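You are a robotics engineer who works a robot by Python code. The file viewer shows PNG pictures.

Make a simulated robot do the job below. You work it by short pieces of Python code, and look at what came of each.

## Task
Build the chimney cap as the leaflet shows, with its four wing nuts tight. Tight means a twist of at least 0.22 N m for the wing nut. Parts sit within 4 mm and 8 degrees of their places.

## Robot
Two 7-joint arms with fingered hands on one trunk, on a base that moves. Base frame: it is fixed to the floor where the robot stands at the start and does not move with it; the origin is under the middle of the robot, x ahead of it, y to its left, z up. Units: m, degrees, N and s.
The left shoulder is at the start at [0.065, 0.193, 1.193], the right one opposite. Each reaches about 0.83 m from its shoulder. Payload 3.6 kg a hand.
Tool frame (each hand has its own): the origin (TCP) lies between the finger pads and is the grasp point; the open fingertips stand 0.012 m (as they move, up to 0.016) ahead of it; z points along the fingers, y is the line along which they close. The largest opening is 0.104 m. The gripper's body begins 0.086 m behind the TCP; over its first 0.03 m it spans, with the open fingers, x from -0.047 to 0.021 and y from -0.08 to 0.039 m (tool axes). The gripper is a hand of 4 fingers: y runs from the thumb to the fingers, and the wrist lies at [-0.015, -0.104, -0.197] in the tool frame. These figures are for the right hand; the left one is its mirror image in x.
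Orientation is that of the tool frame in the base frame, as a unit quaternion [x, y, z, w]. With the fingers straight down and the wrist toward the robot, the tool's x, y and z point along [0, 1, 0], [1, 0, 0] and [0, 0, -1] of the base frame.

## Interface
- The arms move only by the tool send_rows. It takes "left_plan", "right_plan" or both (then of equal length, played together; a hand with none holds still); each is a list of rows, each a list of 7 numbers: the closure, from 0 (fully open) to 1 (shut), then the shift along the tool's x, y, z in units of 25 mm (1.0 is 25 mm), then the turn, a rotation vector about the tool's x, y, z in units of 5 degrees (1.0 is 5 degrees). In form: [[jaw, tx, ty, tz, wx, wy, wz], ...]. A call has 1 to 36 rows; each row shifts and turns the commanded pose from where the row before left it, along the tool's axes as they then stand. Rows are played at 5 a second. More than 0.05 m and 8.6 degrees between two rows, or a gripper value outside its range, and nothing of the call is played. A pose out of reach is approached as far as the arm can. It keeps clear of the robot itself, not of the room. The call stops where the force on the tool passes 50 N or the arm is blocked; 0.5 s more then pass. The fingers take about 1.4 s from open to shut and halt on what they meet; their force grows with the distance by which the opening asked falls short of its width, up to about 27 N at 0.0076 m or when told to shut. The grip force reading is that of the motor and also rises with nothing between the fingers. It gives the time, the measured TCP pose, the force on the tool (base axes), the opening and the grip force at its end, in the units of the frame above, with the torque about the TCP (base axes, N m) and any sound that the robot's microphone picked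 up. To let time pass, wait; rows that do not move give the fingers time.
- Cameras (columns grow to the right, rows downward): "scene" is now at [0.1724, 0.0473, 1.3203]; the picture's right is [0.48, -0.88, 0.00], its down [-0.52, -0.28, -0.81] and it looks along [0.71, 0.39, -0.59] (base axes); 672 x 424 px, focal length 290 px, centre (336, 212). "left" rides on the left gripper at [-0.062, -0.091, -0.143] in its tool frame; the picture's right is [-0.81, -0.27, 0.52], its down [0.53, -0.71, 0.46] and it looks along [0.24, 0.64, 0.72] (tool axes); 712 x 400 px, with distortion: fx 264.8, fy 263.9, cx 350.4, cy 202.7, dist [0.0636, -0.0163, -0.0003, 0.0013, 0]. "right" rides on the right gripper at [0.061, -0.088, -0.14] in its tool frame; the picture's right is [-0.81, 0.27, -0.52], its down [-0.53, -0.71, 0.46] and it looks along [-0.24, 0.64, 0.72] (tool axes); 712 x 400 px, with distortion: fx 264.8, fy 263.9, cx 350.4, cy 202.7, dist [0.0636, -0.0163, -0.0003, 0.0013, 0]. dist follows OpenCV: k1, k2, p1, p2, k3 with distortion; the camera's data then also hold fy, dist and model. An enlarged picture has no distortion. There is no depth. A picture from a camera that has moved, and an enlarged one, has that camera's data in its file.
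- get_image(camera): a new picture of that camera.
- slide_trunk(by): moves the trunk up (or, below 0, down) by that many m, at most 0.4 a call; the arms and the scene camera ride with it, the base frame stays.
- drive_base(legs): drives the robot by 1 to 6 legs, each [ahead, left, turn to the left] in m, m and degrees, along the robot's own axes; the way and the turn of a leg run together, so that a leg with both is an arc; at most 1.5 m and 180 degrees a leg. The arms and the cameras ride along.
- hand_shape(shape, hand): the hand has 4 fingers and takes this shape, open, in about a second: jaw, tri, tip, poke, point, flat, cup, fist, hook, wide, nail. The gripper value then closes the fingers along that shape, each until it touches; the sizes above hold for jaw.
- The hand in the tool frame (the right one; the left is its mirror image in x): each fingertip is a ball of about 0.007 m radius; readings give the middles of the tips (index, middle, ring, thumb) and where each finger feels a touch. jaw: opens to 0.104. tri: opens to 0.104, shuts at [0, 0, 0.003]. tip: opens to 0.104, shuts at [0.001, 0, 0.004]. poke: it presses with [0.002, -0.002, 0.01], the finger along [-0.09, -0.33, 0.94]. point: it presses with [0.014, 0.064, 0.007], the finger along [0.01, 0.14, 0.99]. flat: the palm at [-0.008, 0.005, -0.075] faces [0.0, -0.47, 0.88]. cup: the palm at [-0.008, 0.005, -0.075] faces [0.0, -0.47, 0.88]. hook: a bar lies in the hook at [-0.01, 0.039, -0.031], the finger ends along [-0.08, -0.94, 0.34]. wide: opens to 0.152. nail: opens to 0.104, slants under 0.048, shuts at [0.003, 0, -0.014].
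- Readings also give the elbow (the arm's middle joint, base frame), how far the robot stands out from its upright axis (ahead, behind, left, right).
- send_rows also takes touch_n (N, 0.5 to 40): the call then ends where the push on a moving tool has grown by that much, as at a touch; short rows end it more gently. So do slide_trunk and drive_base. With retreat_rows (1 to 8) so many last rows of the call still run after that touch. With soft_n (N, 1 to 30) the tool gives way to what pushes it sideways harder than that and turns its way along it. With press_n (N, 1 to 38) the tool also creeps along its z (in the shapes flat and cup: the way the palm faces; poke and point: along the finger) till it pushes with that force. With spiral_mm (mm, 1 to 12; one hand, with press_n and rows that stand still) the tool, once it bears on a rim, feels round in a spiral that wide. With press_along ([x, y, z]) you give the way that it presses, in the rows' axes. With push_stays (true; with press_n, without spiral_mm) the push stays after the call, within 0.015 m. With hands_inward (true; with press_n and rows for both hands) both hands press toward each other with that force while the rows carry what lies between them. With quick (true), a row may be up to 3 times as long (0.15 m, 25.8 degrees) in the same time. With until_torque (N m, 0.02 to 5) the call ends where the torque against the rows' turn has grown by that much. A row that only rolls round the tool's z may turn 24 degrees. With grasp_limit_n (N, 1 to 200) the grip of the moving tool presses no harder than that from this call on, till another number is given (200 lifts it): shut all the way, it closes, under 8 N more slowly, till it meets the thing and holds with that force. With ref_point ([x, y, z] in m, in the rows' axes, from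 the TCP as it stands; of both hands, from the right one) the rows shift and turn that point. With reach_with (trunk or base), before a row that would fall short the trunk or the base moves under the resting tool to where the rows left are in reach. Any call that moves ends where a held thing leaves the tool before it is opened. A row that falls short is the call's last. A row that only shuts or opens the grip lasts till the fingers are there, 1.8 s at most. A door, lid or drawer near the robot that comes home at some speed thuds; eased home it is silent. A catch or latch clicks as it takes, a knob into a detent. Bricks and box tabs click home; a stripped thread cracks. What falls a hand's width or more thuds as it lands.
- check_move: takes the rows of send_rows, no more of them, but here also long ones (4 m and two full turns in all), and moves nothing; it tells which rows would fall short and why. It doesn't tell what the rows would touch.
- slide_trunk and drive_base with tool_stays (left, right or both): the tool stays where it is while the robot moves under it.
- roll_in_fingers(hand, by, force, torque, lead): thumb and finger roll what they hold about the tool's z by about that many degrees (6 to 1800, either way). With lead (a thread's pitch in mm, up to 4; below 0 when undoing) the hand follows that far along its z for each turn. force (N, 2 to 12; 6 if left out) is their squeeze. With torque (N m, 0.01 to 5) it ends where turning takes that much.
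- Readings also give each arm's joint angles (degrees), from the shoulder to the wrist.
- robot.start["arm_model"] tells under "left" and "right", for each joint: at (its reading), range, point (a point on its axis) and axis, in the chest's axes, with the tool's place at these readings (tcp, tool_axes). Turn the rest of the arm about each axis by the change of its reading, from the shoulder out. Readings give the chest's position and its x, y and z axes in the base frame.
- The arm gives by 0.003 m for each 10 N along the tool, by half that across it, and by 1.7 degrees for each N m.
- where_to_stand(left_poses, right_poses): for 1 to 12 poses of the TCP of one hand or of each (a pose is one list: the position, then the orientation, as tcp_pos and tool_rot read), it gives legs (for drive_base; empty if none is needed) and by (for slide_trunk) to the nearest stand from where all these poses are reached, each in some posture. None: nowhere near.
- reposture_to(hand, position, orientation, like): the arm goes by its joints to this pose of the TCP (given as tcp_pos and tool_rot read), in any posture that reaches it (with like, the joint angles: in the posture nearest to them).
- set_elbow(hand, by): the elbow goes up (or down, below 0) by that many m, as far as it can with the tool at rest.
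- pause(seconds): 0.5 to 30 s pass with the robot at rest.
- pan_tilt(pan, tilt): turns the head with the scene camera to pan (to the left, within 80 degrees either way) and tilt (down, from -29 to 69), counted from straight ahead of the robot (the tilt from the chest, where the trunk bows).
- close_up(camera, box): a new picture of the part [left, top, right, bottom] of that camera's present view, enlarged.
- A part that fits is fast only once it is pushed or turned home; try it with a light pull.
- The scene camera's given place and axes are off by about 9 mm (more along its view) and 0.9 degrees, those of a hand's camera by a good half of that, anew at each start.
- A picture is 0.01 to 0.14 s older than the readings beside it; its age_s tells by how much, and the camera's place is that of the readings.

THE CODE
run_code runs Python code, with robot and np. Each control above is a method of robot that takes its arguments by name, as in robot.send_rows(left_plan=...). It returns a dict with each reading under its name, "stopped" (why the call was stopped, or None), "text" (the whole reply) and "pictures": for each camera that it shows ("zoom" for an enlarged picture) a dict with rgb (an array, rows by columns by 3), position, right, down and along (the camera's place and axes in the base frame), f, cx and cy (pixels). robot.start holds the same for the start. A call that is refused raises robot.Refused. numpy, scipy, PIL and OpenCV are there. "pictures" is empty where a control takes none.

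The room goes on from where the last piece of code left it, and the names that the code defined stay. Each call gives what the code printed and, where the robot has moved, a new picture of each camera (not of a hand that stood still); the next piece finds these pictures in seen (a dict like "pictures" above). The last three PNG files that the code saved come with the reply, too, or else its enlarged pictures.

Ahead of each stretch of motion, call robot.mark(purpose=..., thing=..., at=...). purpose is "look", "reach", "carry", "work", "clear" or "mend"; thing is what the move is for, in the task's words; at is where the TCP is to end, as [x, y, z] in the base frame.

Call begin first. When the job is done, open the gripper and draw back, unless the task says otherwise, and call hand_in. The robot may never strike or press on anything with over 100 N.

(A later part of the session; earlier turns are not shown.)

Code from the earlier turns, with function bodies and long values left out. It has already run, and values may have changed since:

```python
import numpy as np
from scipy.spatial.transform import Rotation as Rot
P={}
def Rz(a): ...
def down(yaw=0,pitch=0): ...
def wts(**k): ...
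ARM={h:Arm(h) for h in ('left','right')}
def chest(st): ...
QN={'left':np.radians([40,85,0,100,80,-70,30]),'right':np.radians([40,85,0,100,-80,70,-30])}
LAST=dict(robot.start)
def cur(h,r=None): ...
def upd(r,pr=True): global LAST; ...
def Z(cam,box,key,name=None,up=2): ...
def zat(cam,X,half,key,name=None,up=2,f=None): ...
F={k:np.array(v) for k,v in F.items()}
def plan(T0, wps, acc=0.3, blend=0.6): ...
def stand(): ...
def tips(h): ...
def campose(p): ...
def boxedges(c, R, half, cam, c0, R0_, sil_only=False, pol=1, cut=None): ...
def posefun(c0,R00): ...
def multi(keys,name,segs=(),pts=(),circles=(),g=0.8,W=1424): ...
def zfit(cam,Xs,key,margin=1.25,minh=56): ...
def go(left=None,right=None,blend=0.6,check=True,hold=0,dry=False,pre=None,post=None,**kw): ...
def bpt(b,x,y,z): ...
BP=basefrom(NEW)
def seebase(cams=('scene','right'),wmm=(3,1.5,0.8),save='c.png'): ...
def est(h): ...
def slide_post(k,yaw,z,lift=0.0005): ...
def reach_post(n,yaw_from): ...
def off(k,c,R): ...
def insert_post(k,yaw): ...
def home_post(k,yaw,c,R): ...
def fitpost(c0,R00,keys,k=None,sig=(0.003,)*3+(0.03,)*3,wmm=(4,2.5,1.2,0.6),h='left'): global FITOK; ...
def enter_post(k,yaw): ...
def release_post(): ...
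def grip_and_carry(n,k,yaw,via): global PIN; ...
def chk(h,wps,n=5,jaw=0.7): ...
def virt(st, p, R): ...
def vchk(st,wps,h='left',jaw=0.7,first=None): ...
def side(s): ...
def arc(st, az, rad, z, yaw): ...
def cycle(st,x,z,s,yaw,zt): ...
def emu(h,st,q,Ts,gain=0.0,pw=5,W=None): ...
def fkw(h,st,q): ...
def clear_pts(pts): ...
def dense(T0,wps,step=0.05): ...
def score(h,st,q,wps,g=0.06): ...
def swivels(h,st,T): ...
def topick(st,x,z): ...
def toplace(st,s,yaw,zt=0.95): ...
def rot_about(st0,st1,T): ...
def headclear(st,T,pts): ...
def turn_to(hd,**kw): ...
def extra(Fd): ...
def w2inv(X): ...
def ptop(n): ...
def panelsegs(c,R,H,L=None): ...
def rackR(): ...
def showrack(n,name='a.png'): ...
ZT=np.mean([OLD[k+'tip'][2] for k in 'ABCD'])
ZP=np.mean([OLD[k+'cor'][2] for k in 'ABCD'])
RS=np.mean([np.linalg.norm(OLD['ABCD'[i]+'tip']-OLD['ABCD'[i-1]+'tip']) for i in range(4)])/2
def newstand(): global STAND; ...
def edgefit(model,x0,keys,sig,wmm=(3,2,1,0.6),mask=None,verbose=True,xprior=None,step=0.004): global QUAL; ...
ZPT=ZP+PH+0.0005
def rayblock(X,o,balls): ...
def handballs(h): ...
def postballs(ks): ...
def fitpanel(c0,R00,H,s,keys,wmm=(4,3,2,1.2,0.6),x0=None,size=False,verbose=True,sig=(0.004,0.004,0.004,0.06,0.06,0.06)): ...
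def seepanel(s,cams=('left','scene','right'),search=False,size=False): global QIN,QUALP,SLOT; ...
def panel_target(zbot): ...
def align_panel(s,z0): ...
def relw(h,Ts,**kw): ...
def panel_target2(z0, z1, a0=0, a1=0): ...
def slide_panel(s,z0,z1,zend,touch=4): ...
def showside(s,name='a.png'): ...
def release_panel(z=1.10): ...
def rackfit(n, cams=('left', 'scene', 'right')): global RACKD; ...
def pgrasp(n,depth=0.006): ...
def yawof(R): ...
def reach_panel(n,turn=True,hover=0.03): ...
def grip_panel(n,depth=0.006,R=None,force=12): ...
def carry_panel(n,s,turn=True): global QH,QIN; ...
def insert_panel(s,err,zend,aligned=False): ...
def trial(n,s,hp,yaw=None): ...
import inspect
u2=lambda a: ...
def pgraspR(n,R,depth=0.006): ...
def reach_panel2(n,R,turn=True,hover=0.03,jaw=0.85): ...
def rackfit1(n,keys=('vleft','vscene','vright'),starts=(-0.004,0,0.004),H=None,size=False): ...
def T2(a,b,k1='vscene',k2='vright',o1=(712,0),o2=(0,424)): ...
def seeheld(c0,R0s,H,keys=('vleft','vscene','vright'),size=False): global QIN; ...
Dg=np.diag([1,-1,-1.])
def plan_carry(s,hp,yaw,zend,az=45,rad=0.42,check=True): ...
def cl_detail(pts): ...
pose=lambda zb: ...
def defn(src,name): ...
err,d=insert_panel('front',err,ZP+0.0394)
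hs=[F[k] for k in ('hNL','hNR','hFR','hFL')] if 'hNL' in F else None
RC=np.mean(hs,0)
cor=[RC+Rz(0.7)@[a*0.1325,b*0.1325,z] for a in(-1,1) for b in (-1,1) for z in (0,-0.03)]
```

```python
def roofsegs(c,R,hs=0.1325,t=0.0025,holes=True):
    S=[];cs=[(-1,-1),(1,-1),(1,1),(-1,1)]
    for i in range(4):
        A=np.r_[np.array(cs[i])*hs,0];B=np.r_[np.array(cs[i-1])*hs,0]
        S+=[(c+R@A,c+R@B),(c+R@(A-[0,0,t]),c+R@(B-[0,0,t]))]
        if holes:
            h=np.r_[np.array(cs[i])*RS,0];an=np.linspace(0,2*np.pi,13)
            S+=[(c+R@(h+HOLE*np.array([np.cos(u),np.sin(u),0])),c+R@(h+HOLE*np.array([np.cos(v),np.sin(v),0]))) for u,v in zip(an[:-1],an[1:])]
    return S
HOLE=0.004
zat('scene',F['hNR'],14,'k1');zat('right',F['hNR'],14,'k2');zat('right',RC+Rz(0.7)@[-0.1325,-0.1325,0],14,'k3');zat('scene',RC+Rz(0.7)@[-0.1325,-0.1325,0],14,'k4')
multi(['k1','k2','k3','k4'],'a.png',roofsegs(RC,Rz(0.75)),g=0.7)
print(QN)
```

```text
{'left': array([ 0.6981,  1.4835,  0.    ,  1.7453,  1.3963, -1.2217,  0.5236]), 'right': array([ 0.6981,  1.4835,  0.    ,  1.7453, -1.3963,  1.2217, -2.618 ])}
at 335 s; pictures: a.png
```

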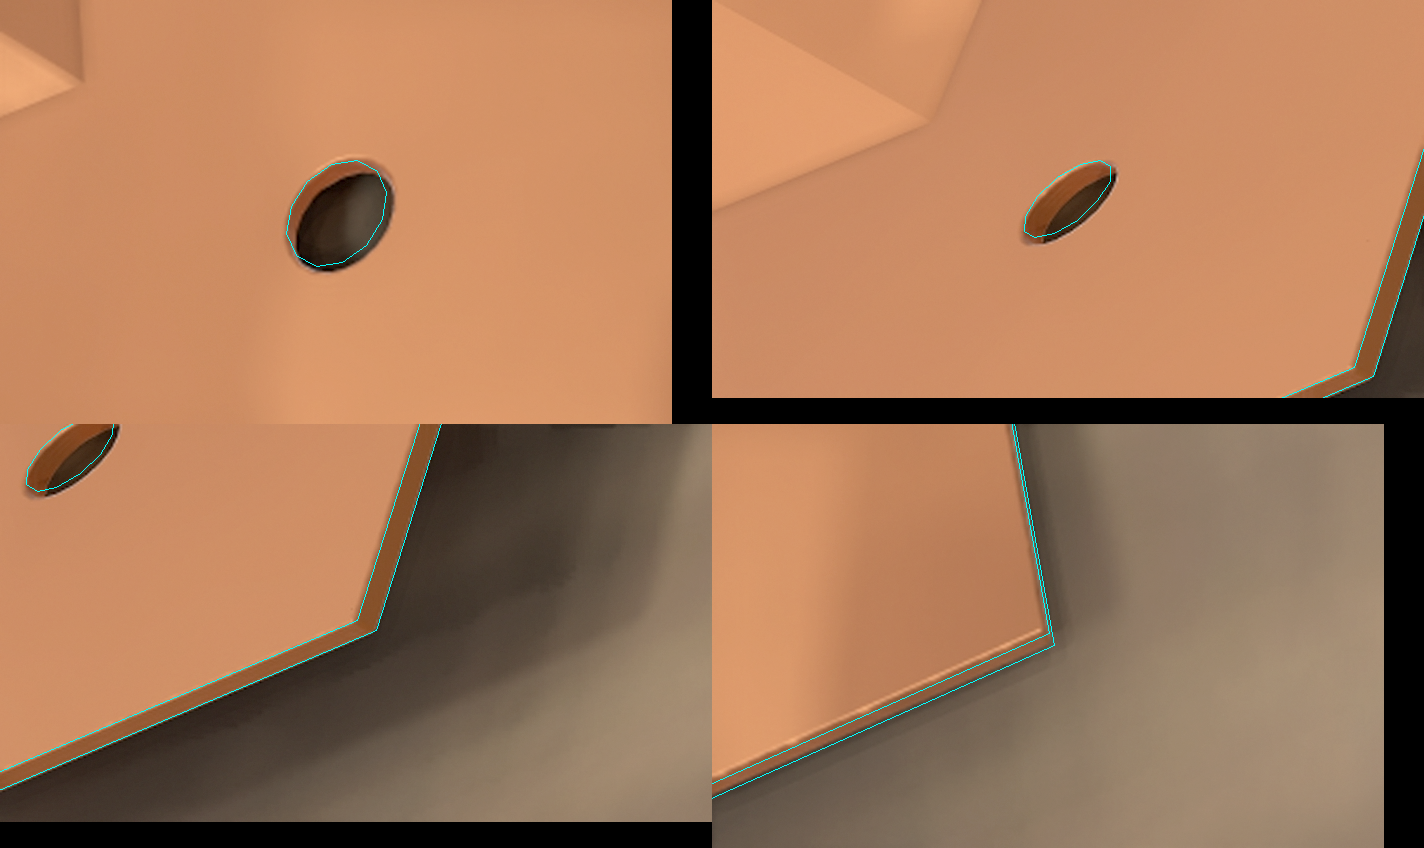

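```python
HOLE=0.0043;RT=0.0025;RHS=0.1325;BETA=45
def roofgrip(c,R,h,ins=0.019,dx=0.003,beta=None,up=0):
    s=1 if h=='left' else -1;Rt=R@down(90*s,-(90-(beta or BETA)))
    return c+R@[dx,s*(RHS-ins),-RT/2+up]-Rt@[0,0,0.003],Rt
def sw2(h,st,T,q0):
    a=ARM[h];pc,Rc=chest(st);q,e,_=a.ik(Rc.T@(T[0]-pc),Rc.T@T[1],q0,it=80);out=[]
    if e>1e-3: return []
    out.append(q.copy())
    for sgn in (1,-1):
        qq=q.copy();prev=None
        for i in range(40):
            x,R_,pts,axs=a.fk(qq);J=np.vstack([np.cross(axs,x-pts).T,axs.T]);n=np.linalg.svd(J)[2][-1]
            if prev is None: n*=sgn*np.sign(n[2])
            elif n@prev<0:n=-n
            prev=n;qq,e,pts=a.ik(Rc.T@(T[0]-pc),Rc.T@T[1],qq+0.1*n,it=10)
            if e>1e-3 or np.any(qq<=a.lo+0.01) or np.any(qq>=a.hi-0.01):break
            out.append(qq.copy())
    return out
def marg(h,q): return np.degrees(np.minimum(q-ARM[h].lo,ARM[h].hi-q)).min()
QS={'left':np.radians([90,60,-70,100,80,-70,110]),'right':np.radians([90,60,-70,100,-100,70,-70])}
def bestq(h,st,T):
    o=sw2(h,st,T,QS[h])
    if not o: return None
    q=max(o,key=lambda q:marg(h,q));return round(marg(h,q)),np.degrees(q).round().astype(int).tolist()
RR=Rz(0.75)
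for st in [(0.30,0.586,0),(0.30,0.644,0),(0.22,0.644,0),(0.30,0.47,0)]:
    for dz in (0,0.16,0.215):
        print(st,dz,[bestq(h,st,roofgrip(RC+[0,0,dz],RR,h)) for h in ('left','right')])
CC=np.r_[BP[:2],ZPT+RT];RB=Rz(BP[2])
q7=lambda T:list(T[0])+list(Rot.from_matrix(T[1]).as_quat())
wts(left_poses=[q7(roofgrip(CC+[0,0,z],RB,'left')) for z in (0,0.05)],right_poses=[q7(roofgrip(CC+[0,0,z],RB,'right')) for z in (0,0.05)])
wts(left_poses=[q7(roofgrip(RC+[0,0,z],RR,'left')) for z in (0,0.21)],right_poses=[q7(roofgrip(RC+[0,0,z],RR,'right')) for z in (0,0.21)])
```

```text
(0.3, 0.586, 0) 0 [(30, [84, 60, -70, 114, 78, -83, 142]), (32, [105, 43, -96, 112, -99, 74, -20])]
(0.3, 0.586, 0) 0.16 [(28, [139, 61, -106, 116, 106, -83, 144]), (30, [128, 43, -93, 114, -77, 84, -20])]
(0.3, 0.586, 0) 0.215 [(25, [145, 60, -103, 113, 112, -89, 143]), (30, [140, 42, -98, 111, -67, 84, -23])]
(0.3, 0.644, 0) 0 [(23, [76, 48, -59, 115, 71, -92, 149]), (30, [105, 52, -95, 114, -98, 73, -28])]
(0.3, 0.644, 0) 0.16 [(22, [148, 50, -117, 117, 111, -73, 150]), (28, [129, 53, -94, 116, -77, 85, -28])]
(0.3, 0.644, 0) 0.215 [(22, [147, 51, -107, 114, 115, -83, 150]), (28, [141, 51, -99, 113, -68, 87, -30])]
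(0.22, 0.644, 0) 0 [(31, [95, 43, -78, 95, 80, -82, 141]), (44, [112, 42, -103, 93, -88, 69, -41])]
(0.22, 0.644, 0) 0.16 [(31, [136, 43, -107, 96, 109, -79, 141]), (34, [136, 42, -107, 95, -70, 79, -42])]
(0.22, 0.644, 0) 0.215 [(28, [142, 42, -105, 93, 114, -85, 140]), (29, [141, 41, -106, 92, -66, 85, -43])]
(0.3, 0.47, 0) 0 [(38, [114, 74, -106, 106, 91, -69, 122]), (41, [109, 22, -99, 103, -98, 72, -9])]
(0.3, 0.47, 0) 0.16 [(26, [143, 75, -110, 108, 105, -89, 124]), (37, [131, 23, -96, 105, -75, 78, -10])]
(0.3, 0.47, 0) 0.215 [(19, [149, 73, -108, 105, 110, -96, 124]), (32, [137, 22, -94, 102, -69, 83, -12])]
legs: [[0.075, 0.0, 0.0], [0.0, 0.0, 30.0]]
by: 0.0
legs: [[0.075, 0.0, 0.0], [0.0, 0.0, 30.0]]
by: -0.1
at 335 s; pictures: scene
```

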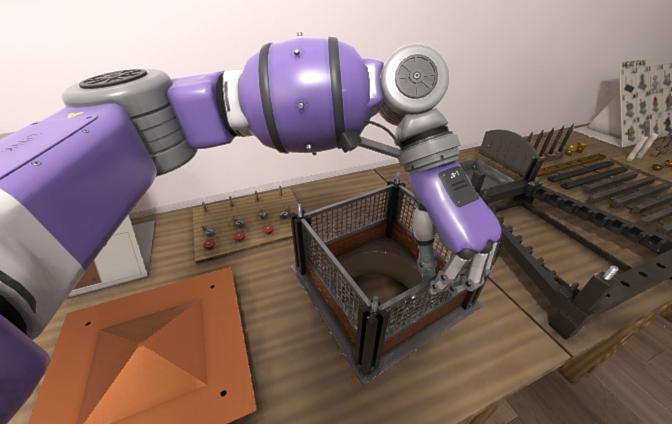

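```python
print(robot.start.get('stands out'), robot.start.get('chest position'), robot.start.get('left_tcp_pos'))
Z('right',[300,230,480,400],'k1',None);Z('scene',[400,300,672,424],'k2',None);Z('left',[400,0,712,230],'k3',None)
multi(['k1','k2','k3'],'a.png',g=0.6)
```

```text
[0.495, 0.26, 0.564, 0.359] [0.0468, -0.0001, 1.201] [0.4194, 0.4345, 1.2013]
at 335 s; pictures: a.png
```

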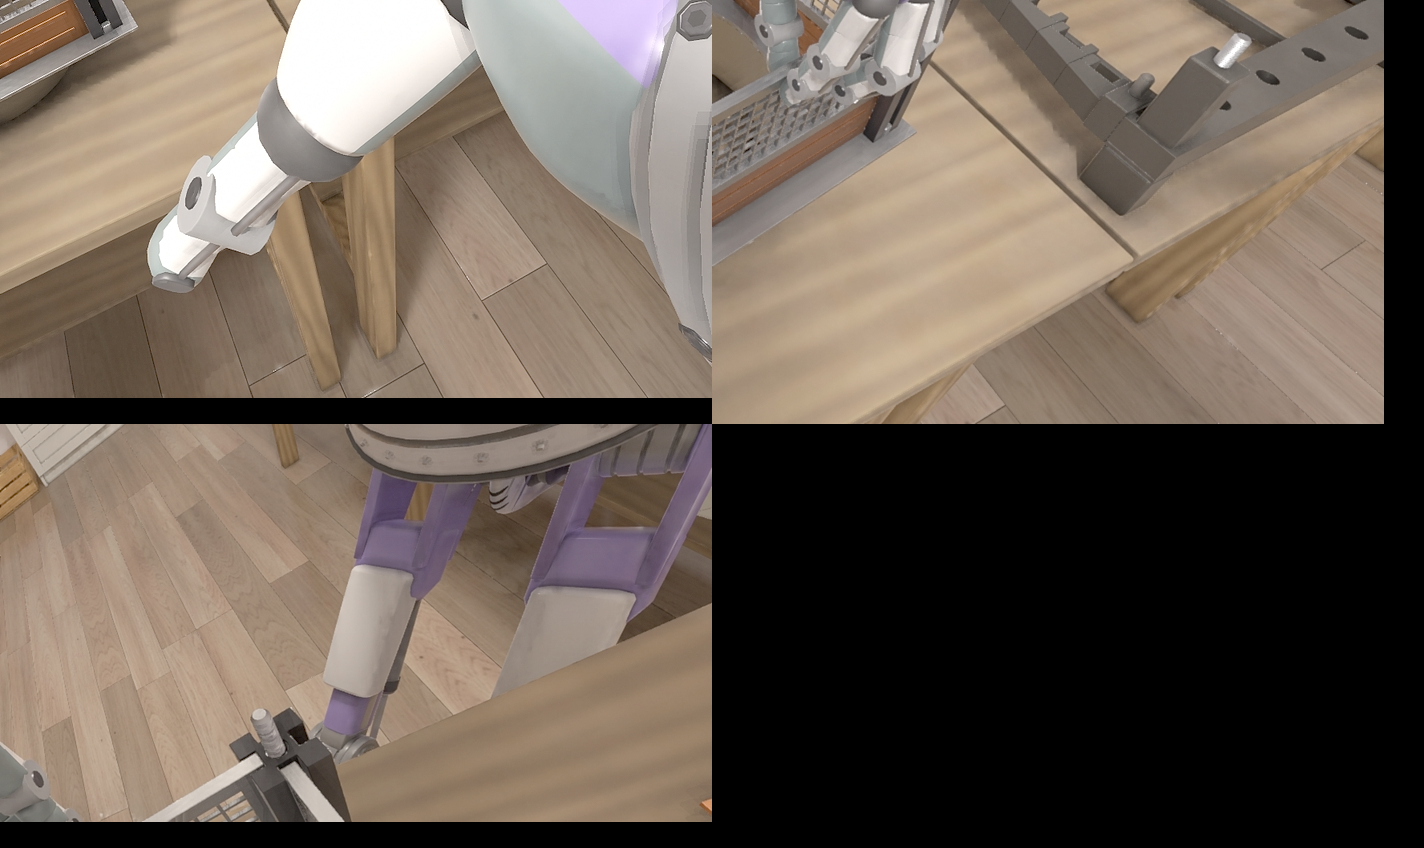

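```python
def capobs(roof=False):
    pts=[]
    for k in 'ABCD':
        pts+=[(np.r_[F[k+'tip'][:2],z],0.003) for z in (ZT,ZT-0.01)]+[(np.r_[F[k+'tip'][:2],z],0.017) for z in np.arange(ZPT-0.012,0.92,-0.02)]
    for i in range(4):
        A,B=F['ABCD'[i]+'tip'],F['ABCD'[i-1]+'tip']
        pts+=[(np.r_[(A+(B-A)*t)[:2],z],0.003) for t in np.linspace(0.1,0.9,9) for z in (1.03,1.0,0.96,0.93)]
    if roof:
        pts+=[(bpt(BP,x,y,ZPT+0.001),0.002) for x in np.linspace(-RHS,RHS,14) for y in np.linspace(-RHS,RHS,14)]
        pts+=[(bpt(BP,x,y,ZPT+0.003+PYH*(1-max(abs(x),abs(y))/0.08)),0.002) for x in np.linspace(-0.08,0.08,9) for y in np.linspace(-0.08,0.08,9)]
        pts+=[(np.r_[F[k+'tip'][:2],1.052],0.018) for k in 'ABCD']
    return np.array([np.r_[p,r] for p,r in pts])
PYH=0.04
def armballs(h,st,q):
    a=ARM[h];pc,Rc=chest(st);x,R,pts,ax=a.fk(q);pts=pts@Rc.T+pc;x=Rc@x+pc;R=Rc@R;d=pts[5]-pts[4];d/=np.linalg.norm(d);s=1 if h=='left' else -1
    B=[(pts[3],0.058),(pts[4],0.048),(pts[4]+d*0.06,0.064),(pts[4]+d*0.085,0.068),(pts[4]+d*0.11,0.064),(pts[5],0.05),((pts[2]+pts[3])/2,0.06)]
    B+=[(x+R@np.array(p),r) for p,r in (([0.012*s,-0.07,-0.16],0.04),([0.012*s,-0.045,-0.12],0.036),([0.012*s,-0.01,-0.09],0.032),([-0.062*s,-0.095,-0.148],0.028),([0.01*s,0.04,-0.03],0.012))]
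    return np.array([np.r_[p,r] for p,r in B])
def clearance(h,st,q,O):
    B=armballs(h,st,q);D=np.linalg.norm(B[:,None,:3]-O[None,:,:3],axis=2)-B[:,3:4]-O[None,:,3];i,j=np.unravel_index(D.argmin(),D.shape);return D[i,j],int(i),O[j,:3].round(2).tolist()
OC=capobs()
def out(T,h,d,up=0,R=None): return T[0]+(RR if R is None else R)@[0,d*(1 if h=='left' else -1),up],T[1]
for st in [(0.30,0.586,0.7),(0.30,0.65,0.7),(0.25,0.65,0.7),(0.30,0.62,10)]:
    T=out(roofgrip(RC,RR,'right'),'right',0.02);o=sw2('right',st,T,QS['right']);o.sort(key=lambda q:q[0])
    print(st)
    for q in o[::3]:
        c=clearance('right',st,q,OC);print('  ',np.degrees(q).round(),armballs('right',st,q)[0,:3].round(2),round(marg('right',q)),round(c[0],3),c[1:])
```

```text
(0.3, 0.586, 0.7)
   [  58.   28.  -34.  114. -128.  114.  -40.] [0.54 0.26 0.97] 1 -0.062 (3, [0.67, 0.37, 1.03])
   [  64.   35.  -43.  114. -120.  107.  -35.] [0.55 0.24 0.99] 8 -0.048 (3, [0.67, 0.37, 1.03])
   [  72.   40.  -53.  114. -115.   99.  -31.] [0.56 0.21 1.03] 16 -0.032 (3, [0.67, 0.37, 1.03])
   [  80.   44.  -64.  114. -110.   92.  -28.] [0.57 0.2  1.06] 23 -0.017 (3, [0.67, 0.37, 1.03])
   [  89.   46.  -76.  114. -106.   85.  -25.] [0.58 0.19 1.09] 30 -0.005 (4, [0.69, 0.37, 1.03])
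   [  99.   47.  -88.  114. -102.   78.  -24.] [0.59 0.19 1.12] 30 0.005 (4, [0.69, 0.37, 1.03])
   [108.  47. -99. 114. -98.  71. -22.] [0.6  0.19 1.16] 30 0.015 (4, [0.69, 0.37, 1.03])
   [ 118.   45. -111.  114.  -94.   64.  -22.] [0.61 0.2  1.19] 30 0.022 (7, [0.74, 0.38, 1.03])
   [ 127.   42. -122.  114.  -90.   56.  -21.] [0.62 0.21 1.22] 25 0.022 (7, [0.74, 0.38, 1.03])
   [ 134.   37. -133.  114.  -84.   48.  -22.] [0.62 0.23 1.26] 14 0.022 (7, [0.74, 0.38, 1.03])
   [ 141.   31. -143.  114.  -78.   39.  -24.] [0.63 0.25 1.29] 4 0.022 (7, [0.74, 0.38, 1.03])
(0.3, 0.65, 0.7)
   [  54.   36.  -27.  114. -124.  113.  -47.] [0.52 0.29 0.98] 2 -0.06 (2, [0.63, 0.37, 1.03])
   [  60.   43.  -36.  114. -117.  105.  -42.] [0.52 0.26 1.01] 10 -0.045 (3, [0.65, 0.37, 1.03])
   [  67.   49.  -47.  114. -112.   97.  -39.] [0.53 0.24 1.04] 18 -0.031 (1, [0.61, 0.29, 1.03])
   [  76.   53.  -58.  114. -107.   91.  -36.] [0.54 0.23 1.07] 24 -0.017 (3, [0.67, 0.37, 1.03])
   [  85.   56.  -70.  114. -104.   84.  -35.] [0.55 0.22 1.1 ] 30 -0.005 (3, [0.67, 0.37, 1.03])
   [  95.   57.  -83.  114. -100.   78.  -33.] [0.55 0.21 1.13] 30 0.004 (4, [0.69, 0.37, 1.03])
   [105.  57. -95. 114. -97.  73. -32.] [0.56 0.21 1.15] 30 0.013 (4, [0.69, 0.37, 1.03])
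   [ 115.   56. -107.  114.  -94.   67.  -32.] [0.57 0.22 1.18] 30 0.021 (4, [0.69, 0.37, 1.03])
   [ 124.   54. -119.  114.  -91.   60.  -32.] [0.58 0.22 1.21] 28 0.022 (7, [0.74, 0.38, 1.03])
   [ 133.   50. -131.  114.  -86.   53.  -32.] [0.58 0.24 1.24] 16 0.022 (7, [0.74, 0.38, 1.03])
   [ 140.   44. -142.  114.  -81.   45.  -33.] [0.59 0.26 1.27] 5 0.022 (7, [0.74, 0.38, 1.03])
(0.25, 0.65, 0.7)
   [  60.   30.  -26.  102. -128.  113.  -54.] [0.5  0.31 0.98] 2 -0.056 (2, [0.63, 0.37, 1.03])
   [  65.   37.  -36.  102. -120.  106.  -49.] [0.5  0.29 1.01] 9 -0.052 (2, [0.63, 0.37, 1.03])
   [  72.   43.  -47.  102. -113.   99.  -46.] [0.51 0.27 1.04] 16 -0.035 (3, [0.65, 0.37, 1.03])
   [  79.   47.  -58.  102. -108.   92.  -43.] [0.51 0.25 1.07] 23 -0.022 (3, [0.65, 0.37, 1.03])
   [  88.   50.  -70.  102. -103.   85.  -41.] [0.52 0.24 1.1 ] 30 -0.009 (3, [0.65, 0.37, 1.03])
   [ 97.  51. -82. 102. -98.  79. -40.] [0.53 0.24 1.12] 36 0.004 (3, [0.65, 0.37, 1.03])
   [106.  51. -95. 102. -94.  73. -39.] [0.53 0.24 1.15] 42 0.013 (4, [0.67, 0.37, 1.03])
   [ 115.   50. -107.  102.  -89.   67.  -39.] [0.54 0.24 1.18] 40 0.022 (7, [0.74, 0.38, 1.03])
   [ 124.   48. -119.  102.  -84.   60.  -40.] [0.55 0.25 1.21] 28 0.022 (7, [0.74, 0.38, 1.03])
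   [ 132.   44. -130.  102.  -78.   53.  -41.] [0.56 0.26 1.24] 17 0.022 (7, [0.74, 0.38, 1.03])
   [ 138.   39. -141.  102.  -71.   46.  -44.] [0.56 0.28 1.27] 6 0.022 (7, [0.74, 0.38, 1.03])
(0.3, 0.62, 10)
   [  45.   41.  -18.  121. -122.  112.  -40.] [0.54 0.26 0.97] 3 -0.058 (3, [0.67, 0.37, 1.03])
   [  50.   49.  -27.  121. -116.  104.  -36.] [0.55 0.24 1.01] 11 -0.043 (3, [0.67, 0.37, 1.03])
   [  57.   56.  -37.  121. -112.   96.  -32.] [0.56 0.22 1.04] 19 -0.027 (3, [0.67, 0.37, 1.03])
   [  65.   61.  -49.  121. -108.   90.  -30.] [0.56 0.21 1.07] 23 -0.014 (3, [0.67, 0.37, 1.03])
   [  75.   64.  -61.  121. -105.   84.  -28.] [0.57 0.2  1.1 ] 23 -0.004 (4, [0.69, 0.37, 1.03])
   [  85.   66.  -74.  121. -103.   79.  -27.] [0.58 0.2  1.12] 23 0.003 (4, [0.69, 0.37, 1.03])
   [  96.   66.  -86.  121. -101.   75.  -26.] [0.59 0.2  1.14] 23 0.01 (4, [0.69, 0.37, 1.03])
   [107.  66. -99. 121. -99.  70. -25.] [0.59 0.2  1.16] 23 0.016 (4, [0.69, 0.37, 1.03])
   [ 117.   65. -111.  121.  -97.   65.  -24.] [0.6  0.2  1.18] 23 0.022 (7, [0.74, 0.38, 1.03])
   [ 127.   63. -124.  121.  -95.   60.  -24.] [0.61 0.21 1.21] 23 0.022 (7, [0.74, 0.38, 1.03])
   [ 137.   59. -136.  121.  -92.   54.  -23.] [0.61 0.22 1.24] 11 0.022 (7, [0.74, 0.38, 1.03])
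at 335 s; pictures: none, as the robot has not moved
```

```python
BETA=50
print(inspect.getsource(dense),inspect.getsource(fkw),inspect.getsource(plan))
def simpath(h,st,q,wps,O,g=0.06,verbose=True):
    o=emu(h,st,q,dense(fkw(h,st,q),wps),g);cl=[clearance(h,st,x[0],O) for x in o];i=int(np.argmin([c[0] for c in cl]))
    m=min(marg(h,x[0]) for x in o);e=max(x[1] for x in o)
    if verbose: print(h,'margin',round(m),'err',round(e*1000,1),'clear',round(cl[i][0],3),cl[i][1:],'at',i,'of',len(o),'end',np.degrees(o[-1][0]).round(),'elbow',o[-1][2][3].round(2))
    return o[-1][0]
st=(0.297,0.586,0.7)
qr=np.radians(LAST['right_joint angles']);ql=np.radians([122.5,42.5,-86.4,91.3,136.4,-84.7,-68.8])
print(fkw('right',st,qr)[0],yawof(fkw('right',st,qr)[1]),fkw('left',st,ql)[0],yawof(fkw('left',st,ql)[1]))
GR=roofgrip(RC,RR,'right');GL=roofgrip(RC,RR,'left')
for zh in (0.20,0.24):
    wr=[(np.array([0.745,0.46,0.88+zh+0.02]),down(-30,-20)),out(GR,'right',0.02,zh),out(GR,'right',0.02)]
    q1=simpath('right',st,qr,wr[:2],OC);q2=simpath('right',st,q1,wr[2:],OC)
wl=[(np.array([0.76,0.74,1.08]),down(-45,-10)),(np.array([0.76,0.78,1.04]),down(25,-25)),out(GL,'left',0.02,0.08),out(GL,'left',0.02)]
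q2=simpath('left',st,ql,wl,OC)
```

```text
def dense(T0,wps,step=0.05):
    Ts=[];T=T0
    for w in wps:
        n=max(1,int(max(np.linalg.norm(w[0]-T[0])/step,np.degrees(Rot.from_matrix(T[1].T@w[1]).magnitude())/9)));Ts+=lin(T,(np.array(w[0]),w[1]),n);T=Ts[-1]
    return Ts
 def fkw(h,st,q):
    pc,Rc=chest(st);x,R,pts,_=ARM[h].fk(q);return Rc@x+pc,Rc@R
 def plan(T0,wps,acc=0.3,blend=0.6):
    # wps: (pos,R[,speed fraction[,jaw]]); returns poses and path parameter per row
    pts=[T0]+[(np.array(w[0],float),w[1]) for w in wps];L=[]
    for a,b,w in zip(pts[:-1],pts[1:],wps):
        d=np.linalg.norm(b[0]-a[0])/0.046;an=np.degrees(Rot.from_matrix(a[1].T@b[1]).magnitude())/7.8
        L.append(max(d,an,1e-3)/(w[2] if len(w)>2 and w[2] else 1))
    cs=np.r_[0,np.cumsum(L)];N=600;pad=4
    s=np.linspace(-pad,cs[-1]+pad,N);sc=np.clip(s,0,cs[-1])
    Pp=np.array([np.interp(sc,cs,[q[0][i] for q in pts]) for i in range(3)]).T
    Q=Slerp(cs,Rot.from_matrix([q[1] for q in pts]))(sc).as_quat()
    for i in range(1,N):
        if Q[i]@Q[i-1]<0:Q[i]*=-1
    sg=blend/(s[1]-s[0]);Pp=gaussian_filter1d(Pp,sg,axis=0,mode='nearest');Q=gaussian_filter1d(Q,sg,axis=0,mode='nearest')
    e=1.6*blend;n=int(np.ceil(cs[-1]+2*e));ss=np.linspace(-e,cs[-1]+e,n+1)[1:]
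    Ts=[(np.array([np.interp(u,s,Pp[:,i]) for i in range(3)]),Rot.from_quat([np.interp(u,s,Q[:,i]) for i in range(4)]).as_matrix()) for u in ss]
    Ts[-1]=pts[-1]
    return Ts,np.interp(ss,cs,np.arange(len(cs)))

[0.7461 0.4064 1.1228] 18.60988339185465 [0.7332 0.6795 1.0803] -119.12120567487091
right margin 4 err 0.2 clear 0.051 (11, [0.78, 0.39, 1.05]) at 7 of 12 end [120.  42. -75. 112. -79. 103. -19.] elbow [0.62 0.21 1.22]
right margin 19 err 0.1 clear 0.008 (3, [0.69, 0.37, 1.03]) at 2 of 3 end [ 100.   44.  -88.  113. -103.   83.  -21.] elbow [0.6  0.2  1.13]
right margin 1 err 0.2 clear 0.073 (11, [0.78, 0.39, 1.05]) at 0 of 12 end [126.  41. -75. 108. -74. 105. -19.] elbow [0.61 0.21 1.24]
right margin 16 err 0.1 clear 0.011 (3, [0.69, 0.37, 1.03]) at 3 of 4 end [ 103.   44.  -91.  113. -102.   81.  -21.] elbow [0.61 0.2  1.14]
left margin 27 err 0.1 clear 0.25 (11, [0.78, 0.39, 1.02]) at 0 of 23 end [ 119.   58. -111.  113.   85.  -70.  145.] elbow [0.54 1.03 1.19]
at 335 s; pictures: none, as the robot has not moved
```

```python
r=release_panel()
if r and not r['stopped']:
    seebase(wmm=(2.5,1.5,0.8),save=None)
    for i,k in enumerate('ABCD'): zat('scene',F[k+'tip']-[0,0,0.018],22,'k%d'%(i+1))
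    multi(['k1','k2','k3','k4'],'b.png',g=0.7)
    robot.mark(purpose='reach',thing='roof',at=GR[0].tolist())
    r=turn_to(0.7);newstand()
    r=upd(robot.pan_tilt(pan=6,tilt=52),False);print(r['head pan, tilt'])
```

```text
left: p [0.6049 0.2723 1.0997] w 0.0211 grip 0.1 F [0.6, -0.3, -0.5] tq [-0.03, -0.04, 0.02] q [122.5, 44.5, -80.9, 97.9, 129.7, -82.8, -58.4] | err mm [-0.7  0.8 -0.3] deg [ 0.07 -0.   -0.02]
t 337.9 stopped: None ["left joints allow a turn about the tool's z of: [120.0, -240.0]"]
fit: [('bscene', 112, 0.51), ('bright', 170, 0.26)] qual 82
base [0.7029 0.2813 8.2836] moved mm [1.  0.7] deg 0.08
stand (0.2983, 0.5859, 1.1) stopped None t 340.7
[6.0, 52.0]
at 342 s; pictures: scene, right, left, b.png
```

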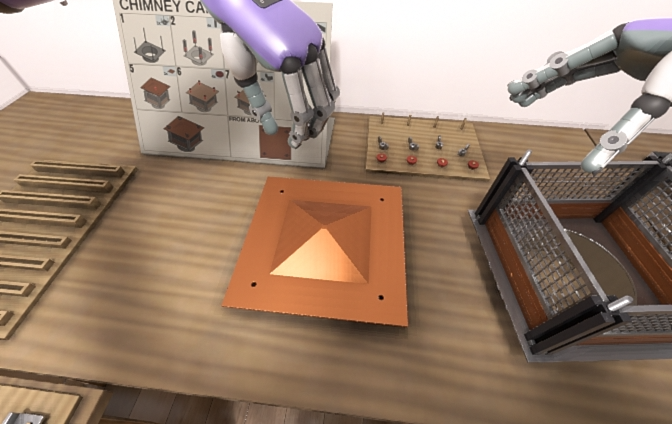

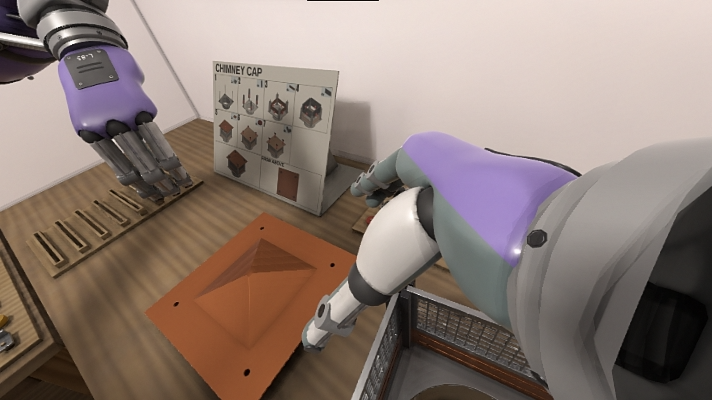

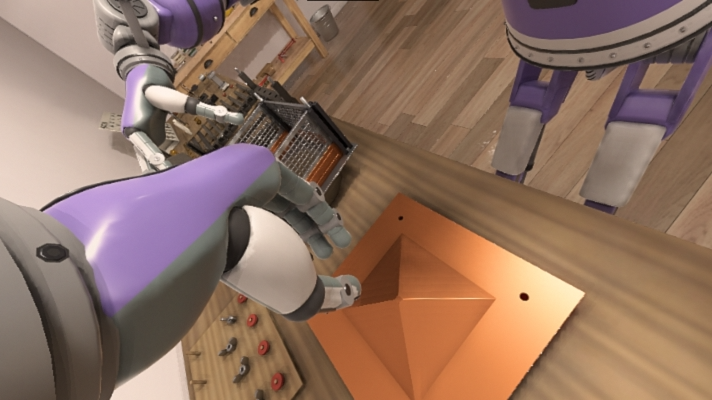

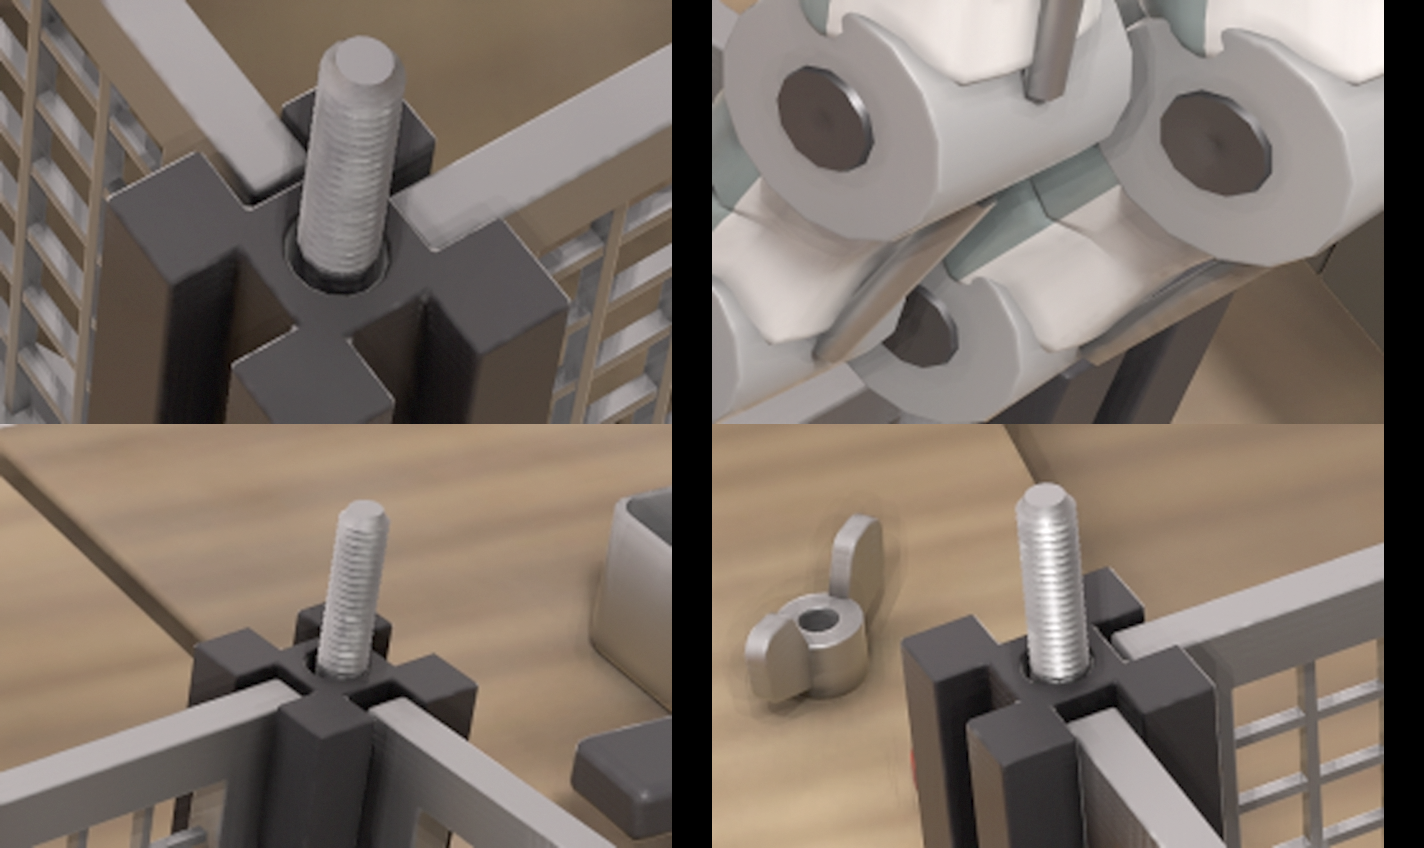

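```python
def roofedges(c,R,cam,c0,R0_):
    E=boxedges(c-R[:,2]*RT/2,R,np.array([RHS,RHS,RT/2]),cam,c0-R0_[:,2]*RT/2,R0_,sil_only=True,pol=0)
    E=[e for e in E if np.linalg.norm(e[0]-e[1])>0.01]
    an=np.linspace(0,2*np.pi,13)
    for a in (-1,1):
        for b in (-1,1):
            h=np.array([a*RS,b*RS,0]);v=R0_.T@(cam-c0)-h
            for u,w in zip(an[:-1],an[1:]):
                m=(u+w)/2
                if np.cos(m)*v[0]+np.sin(m)*v[1]>0.25*np.hypot(v[0],v[1]):
                    f=lambda t:c+R@(h+HOLE*1.02*np.array([np.cos(t),np.sin(t),0]));E.append((f(u),f(w),c+R@h,0))
    return E
def seeroof(c0,R00,cams=('scene','left','right'),wmm=(4,2.5,1.2,0.8),sig=(0.003,0.003,0.002,0.02,0.02,0.02),name='a.png'):
    keys=[];ext=[c0+R00@[a*RHS,b*RHS,0] for a in (-1,1) for b in (-1,1)]
    for cm in cams: zfit(cm,ext,'v'+cm,margin=1.05);keys.append('v'+cm)
    pf=posefun(c0,R00);balls=np.vstack([handballs('left'),handballs('right')]);cp=[campose(P[k])[0] for k in keys]
    def model(x,cam,xs):
        i=int(np.argmin([np.linalg.norm(cam-q) for q in cp]));c,R=pf(x);return roofedges(c+x[6+3*i:9+3*i],R,cam,*pf(xs))
    x=edgefit(model,np.zeros(6+3*len(keys)),keys,np.r_[sig,[0.001]*3*len(keys)],wmm,lambda X,p,o:rayblock(X,o,balls),step=0.006)
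    c,R=pf(x);print('roof',c.round(4),np.degrees(Rot.from_matrix(R).as_rotvec()).round(2),'view shifts',(x[6:]*1000).round(1))
    multi(keys,name,roofsegs(c,R),circles=[(q,0.007) for h in ('left','right') for q in tips(h)]);return c,R
c,R=seeroof(RC,RR)
tray=[F['w1']+[-0.02,0.02,0],F['w4']+[0.09,-0.02,0],F['w1']+[0.09,0.02,0],F['w4']+[-0.02,-0.02,0]]
zfit('scene',tray,'n1',margin=1.05);zfit('left',tray,'n2',margin=1.05)
zfit('scene',[F['w1']+[0.02,0.02,0],F['w2']+[0.08,-0.02,0.01]],'n3',margin=1.05);zfit('left',[F['w1']+[0.0,0.02,0],F['w2']+[0.08,-0.02,0.01]],'n4',margin=1.05)
multi(['n1','n2','n3','n4'],'b.png',g=0.8)
```

```text
fit: [('vscene', 216, 0.11), ('vleft', 121, 0.08), ('vright', 176, 0.12)] qual 396
roof [0.7398 0.6436 0.8781] [-0.09  0.16  0.78] view shifts [ 0.2  0.2 -0.3  0.9 -1.5 -0.2 -1.6  4.1  0.2]
at 342 s; pictures: a.png, b.png
```

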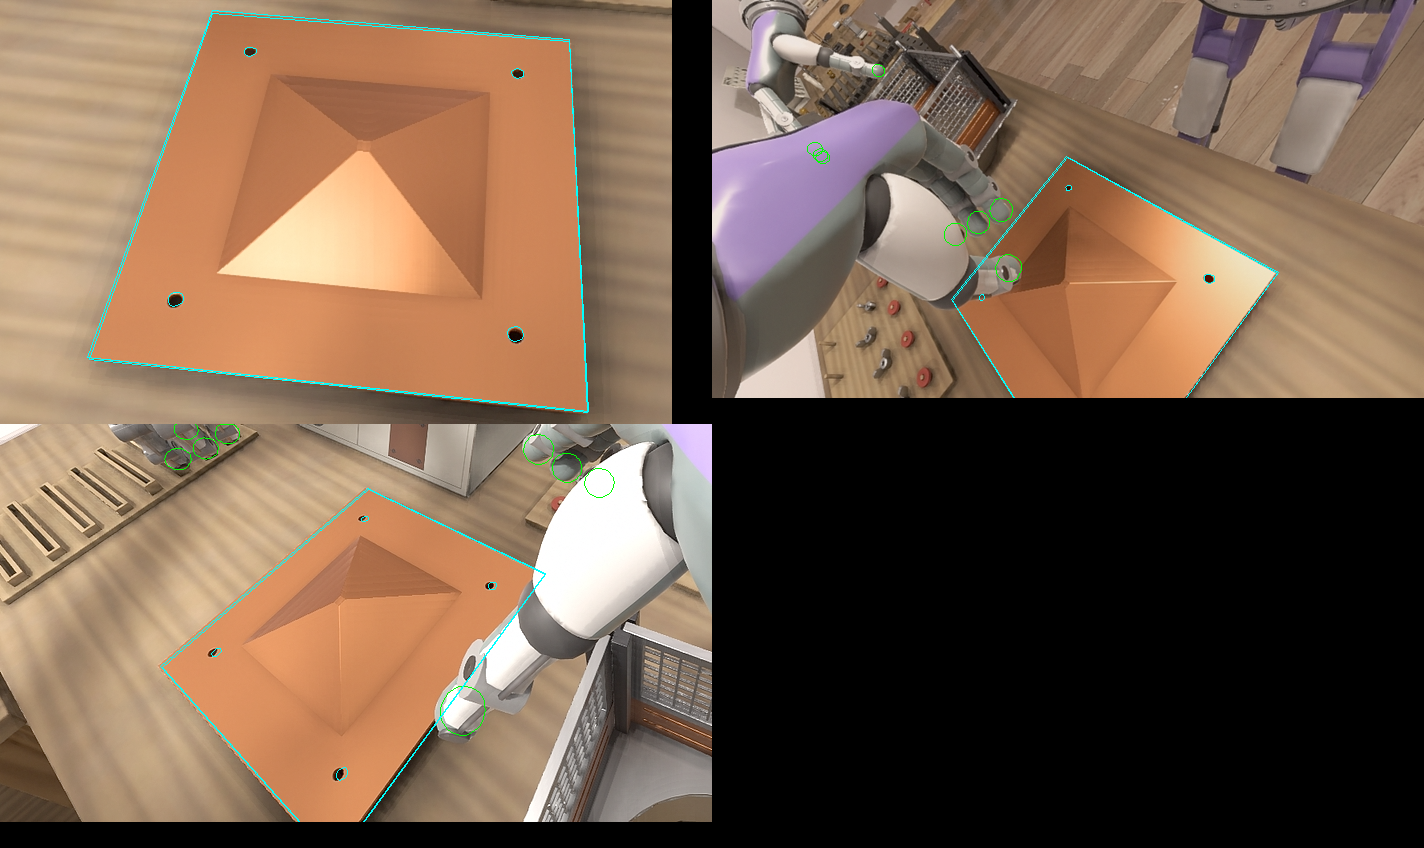

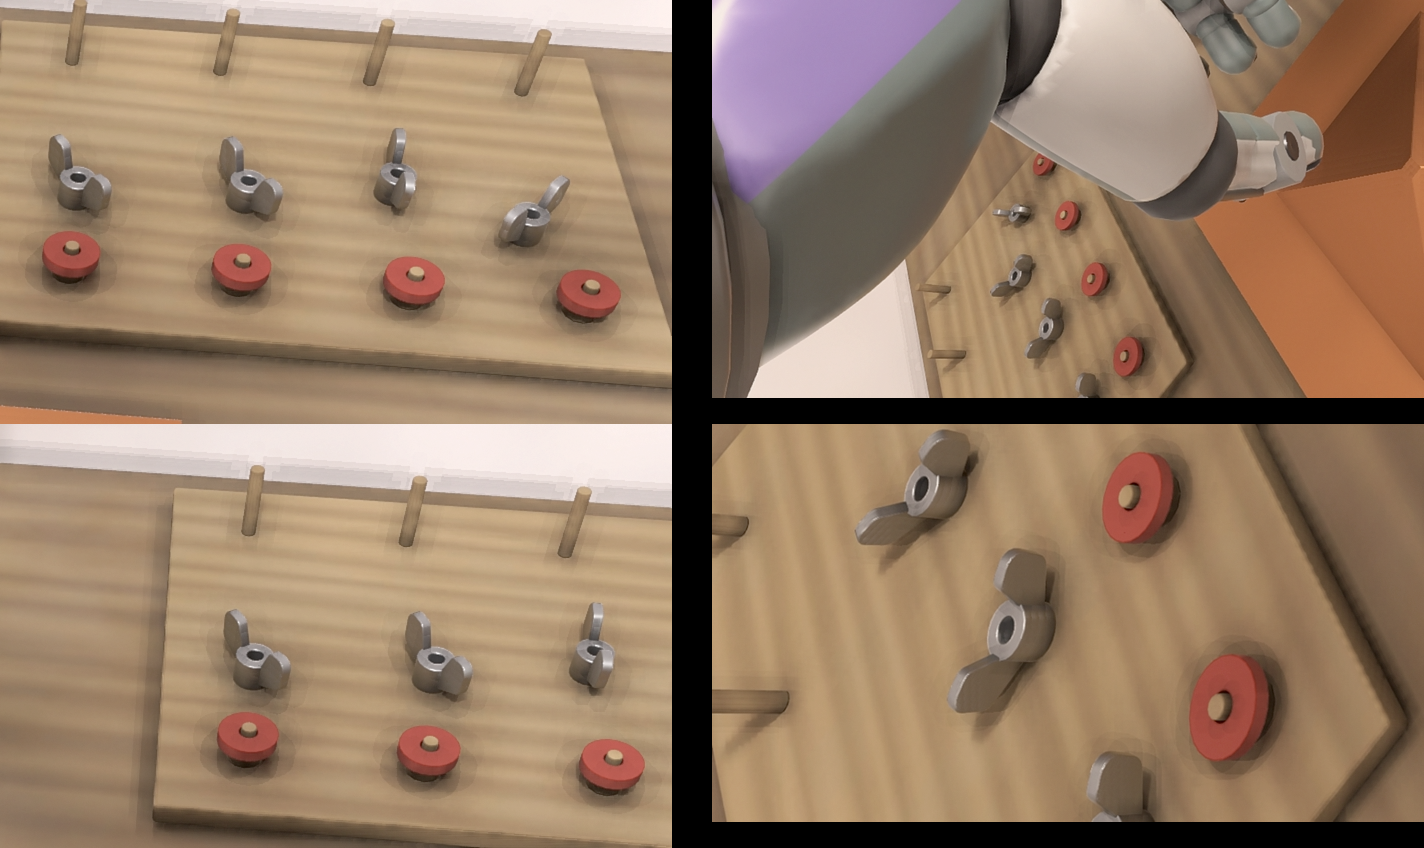

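```python
RC=np.array([0.7392,0.6438,0.8790]);RR=Rz(0.77)
GR=roofgrip(RC,RR,'right');GL=roofgrip(RC,RR,'left');st=stand()
wr=[(np.array([0.745,0.48,1.10]),down(-30,-18),0.75,0.4),(*out(GR,'right',0.02,0.15),0.7,0.78),(*out(GR,'right',0.02,0.08),0.5)]
wl=[(np.array([0.76,0.73,1.07]),down(-45,-10),1),(np.array([0.76,0.77,1.03]),down(25,-25),1),(*out(GL,'left',0.02,0.08),0.9,0.78)]
q1=simpath('right',st,np.radians(LAST['right_joint angles']),[w[:2] for w in wr],OC);q2=simpath('left',st,np.radians(LAST['left_joint angles']),[w[:2] for w in wl],OC)
r=go(left=wl,right=wr)
print(LAST['right_elbow'],clearance('right',stand(),np.radians(LAST['right_joint angles']),OC))
```

```text
right margin 3 err 0.1 clear 0.038 (9, [0.78, 0.39, 1.02]) at 12 of 13 end [107.  45. -81. 116. -94.  92. -20.] elbow [0.61 0.2  1.16]
left margin 27 err 0.0 clear 0.253 (11, [0.78, 0.39, 1.02]) at 0 of 21 end [ 123.   60. -102.  116.   93.  -81.  144.] elbow [0.53 1.04 1.21]
left: p [0.7408 0.7796 0.9608] w 0.0231 grip 0.0 F [-0.3, -0.3, 0.1] tq [-0.01, -0.03, 0.0] q [127.0, 59.8, -106.7, 115.5, 94.0, -78.8, 144.1] | err mm [0.4 0.3 0.8] deg [-0.13  0.13 -0.08]
right: p [0.7435 0.5056 0.9602] w 0.0229 grip 0.1 F [0.0, -0.1, 0.4] tq [-0.02, 0.02, 0.0] q [117.2, 45.5, -94.6, 115.6, -89.6, 83.8, -20.0] | err mm [-0.5 -2.8  0.2] deg [-0.27  0.18  0.39]
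t 348.5 stopped: None ["left joints allow a turn about the tool's z of: [90.0, -80.0]", "right joints allow a turn about the tool's z of: [360.0, -210.0]"]
[0.6059, 0.1957, 1.1978] (np.float64(0.035457150322966174), 9, [0.78, 0.39, 1.02])
at 348 s; pictures: scene, right, left
```

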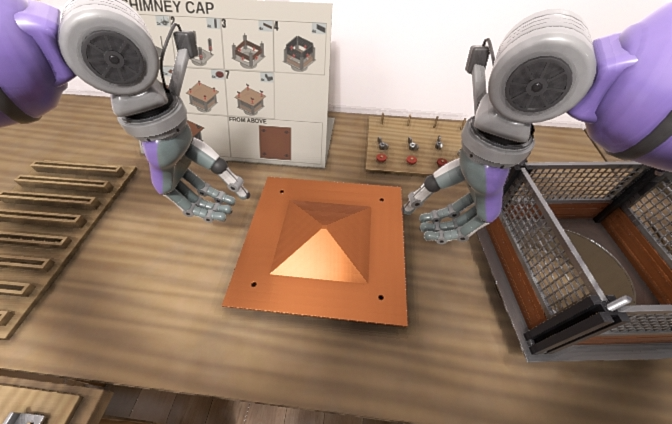

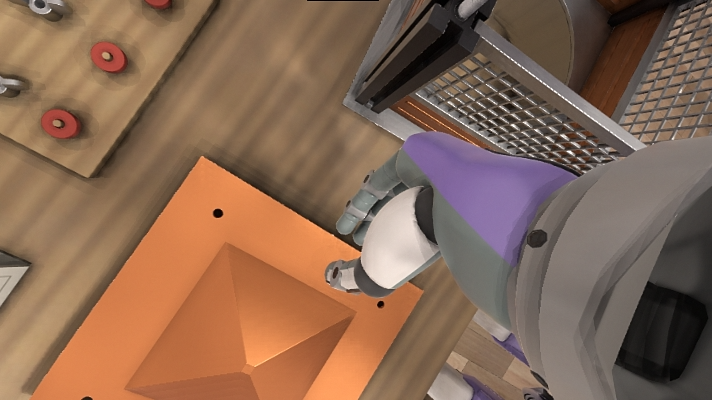

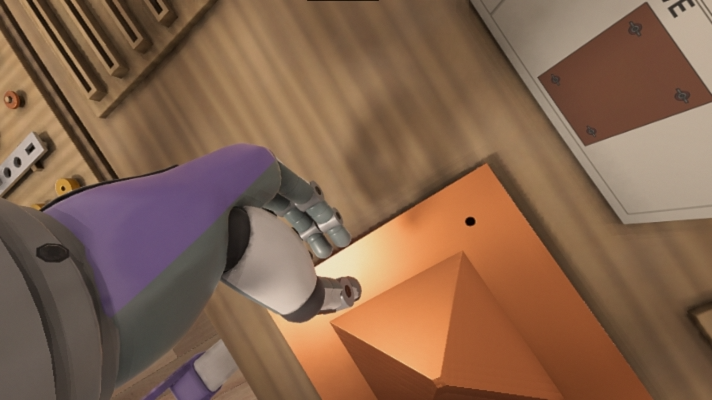

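```python
c,R=seeroof(RC,RR)
zfit('right',[F['w1']+[-0.015,0.02,0],F['w3']+[0.075,-0.02,0.01],F['w1']+[0.075,0.02,0]],'n5',margin=1.05)
zfit('scene',tray,'n6',margin=1.05)
multi(['n5','n6'],'b.png')
q=simpath('right',stand(),np.radians(LAST['right_joint angles']),[out(GR,'right',0.02)],OC)
for h in ('left','right'): print(h,est(h)[0],cur(h)[0],tips(h).round(4).tolist())
```

```text
fit: [('vscene', 206, 0.13), ('vleft', 77, 0.07), ('vright', 98, 0.08)] qual 312
roof [0.7398 0.6437 0.8787] [0.1  0.12 0.77] view shifts [ 0.4  0.  -0.9 -0.1 -1.9  0.1 -0.2  2.1  0.4]
right margin 31 err 0.1 clear 0.018 (4, [0.71, 0.38, 1.03]) at 0 of 1 end [ 109.   44. -100.  113.  -99.   76.  -19.] elbow [0.61 0.2  1.16]
left [0.7409 0.779  0.9612] [0.7408 0.7796 0.9608] [[0.7464, 0.791, 0.946], [0.7304, 0.7905, 0.9458], [0.7147, 0.7941, 0.948], [0.741, 0.7626, 0.9713]]
right [0.7434 0.5054 0.9602] [0.7435 0.5056 0.9602] [[0.7501, 0.4931, 0.9452], [0.7334, 0.4936, 0.9458], [0.717, 0.4901, 0.9476], [0.7434, 0.5227, 0.9698]]
at 348 s; pictures: a.png, b.png
```

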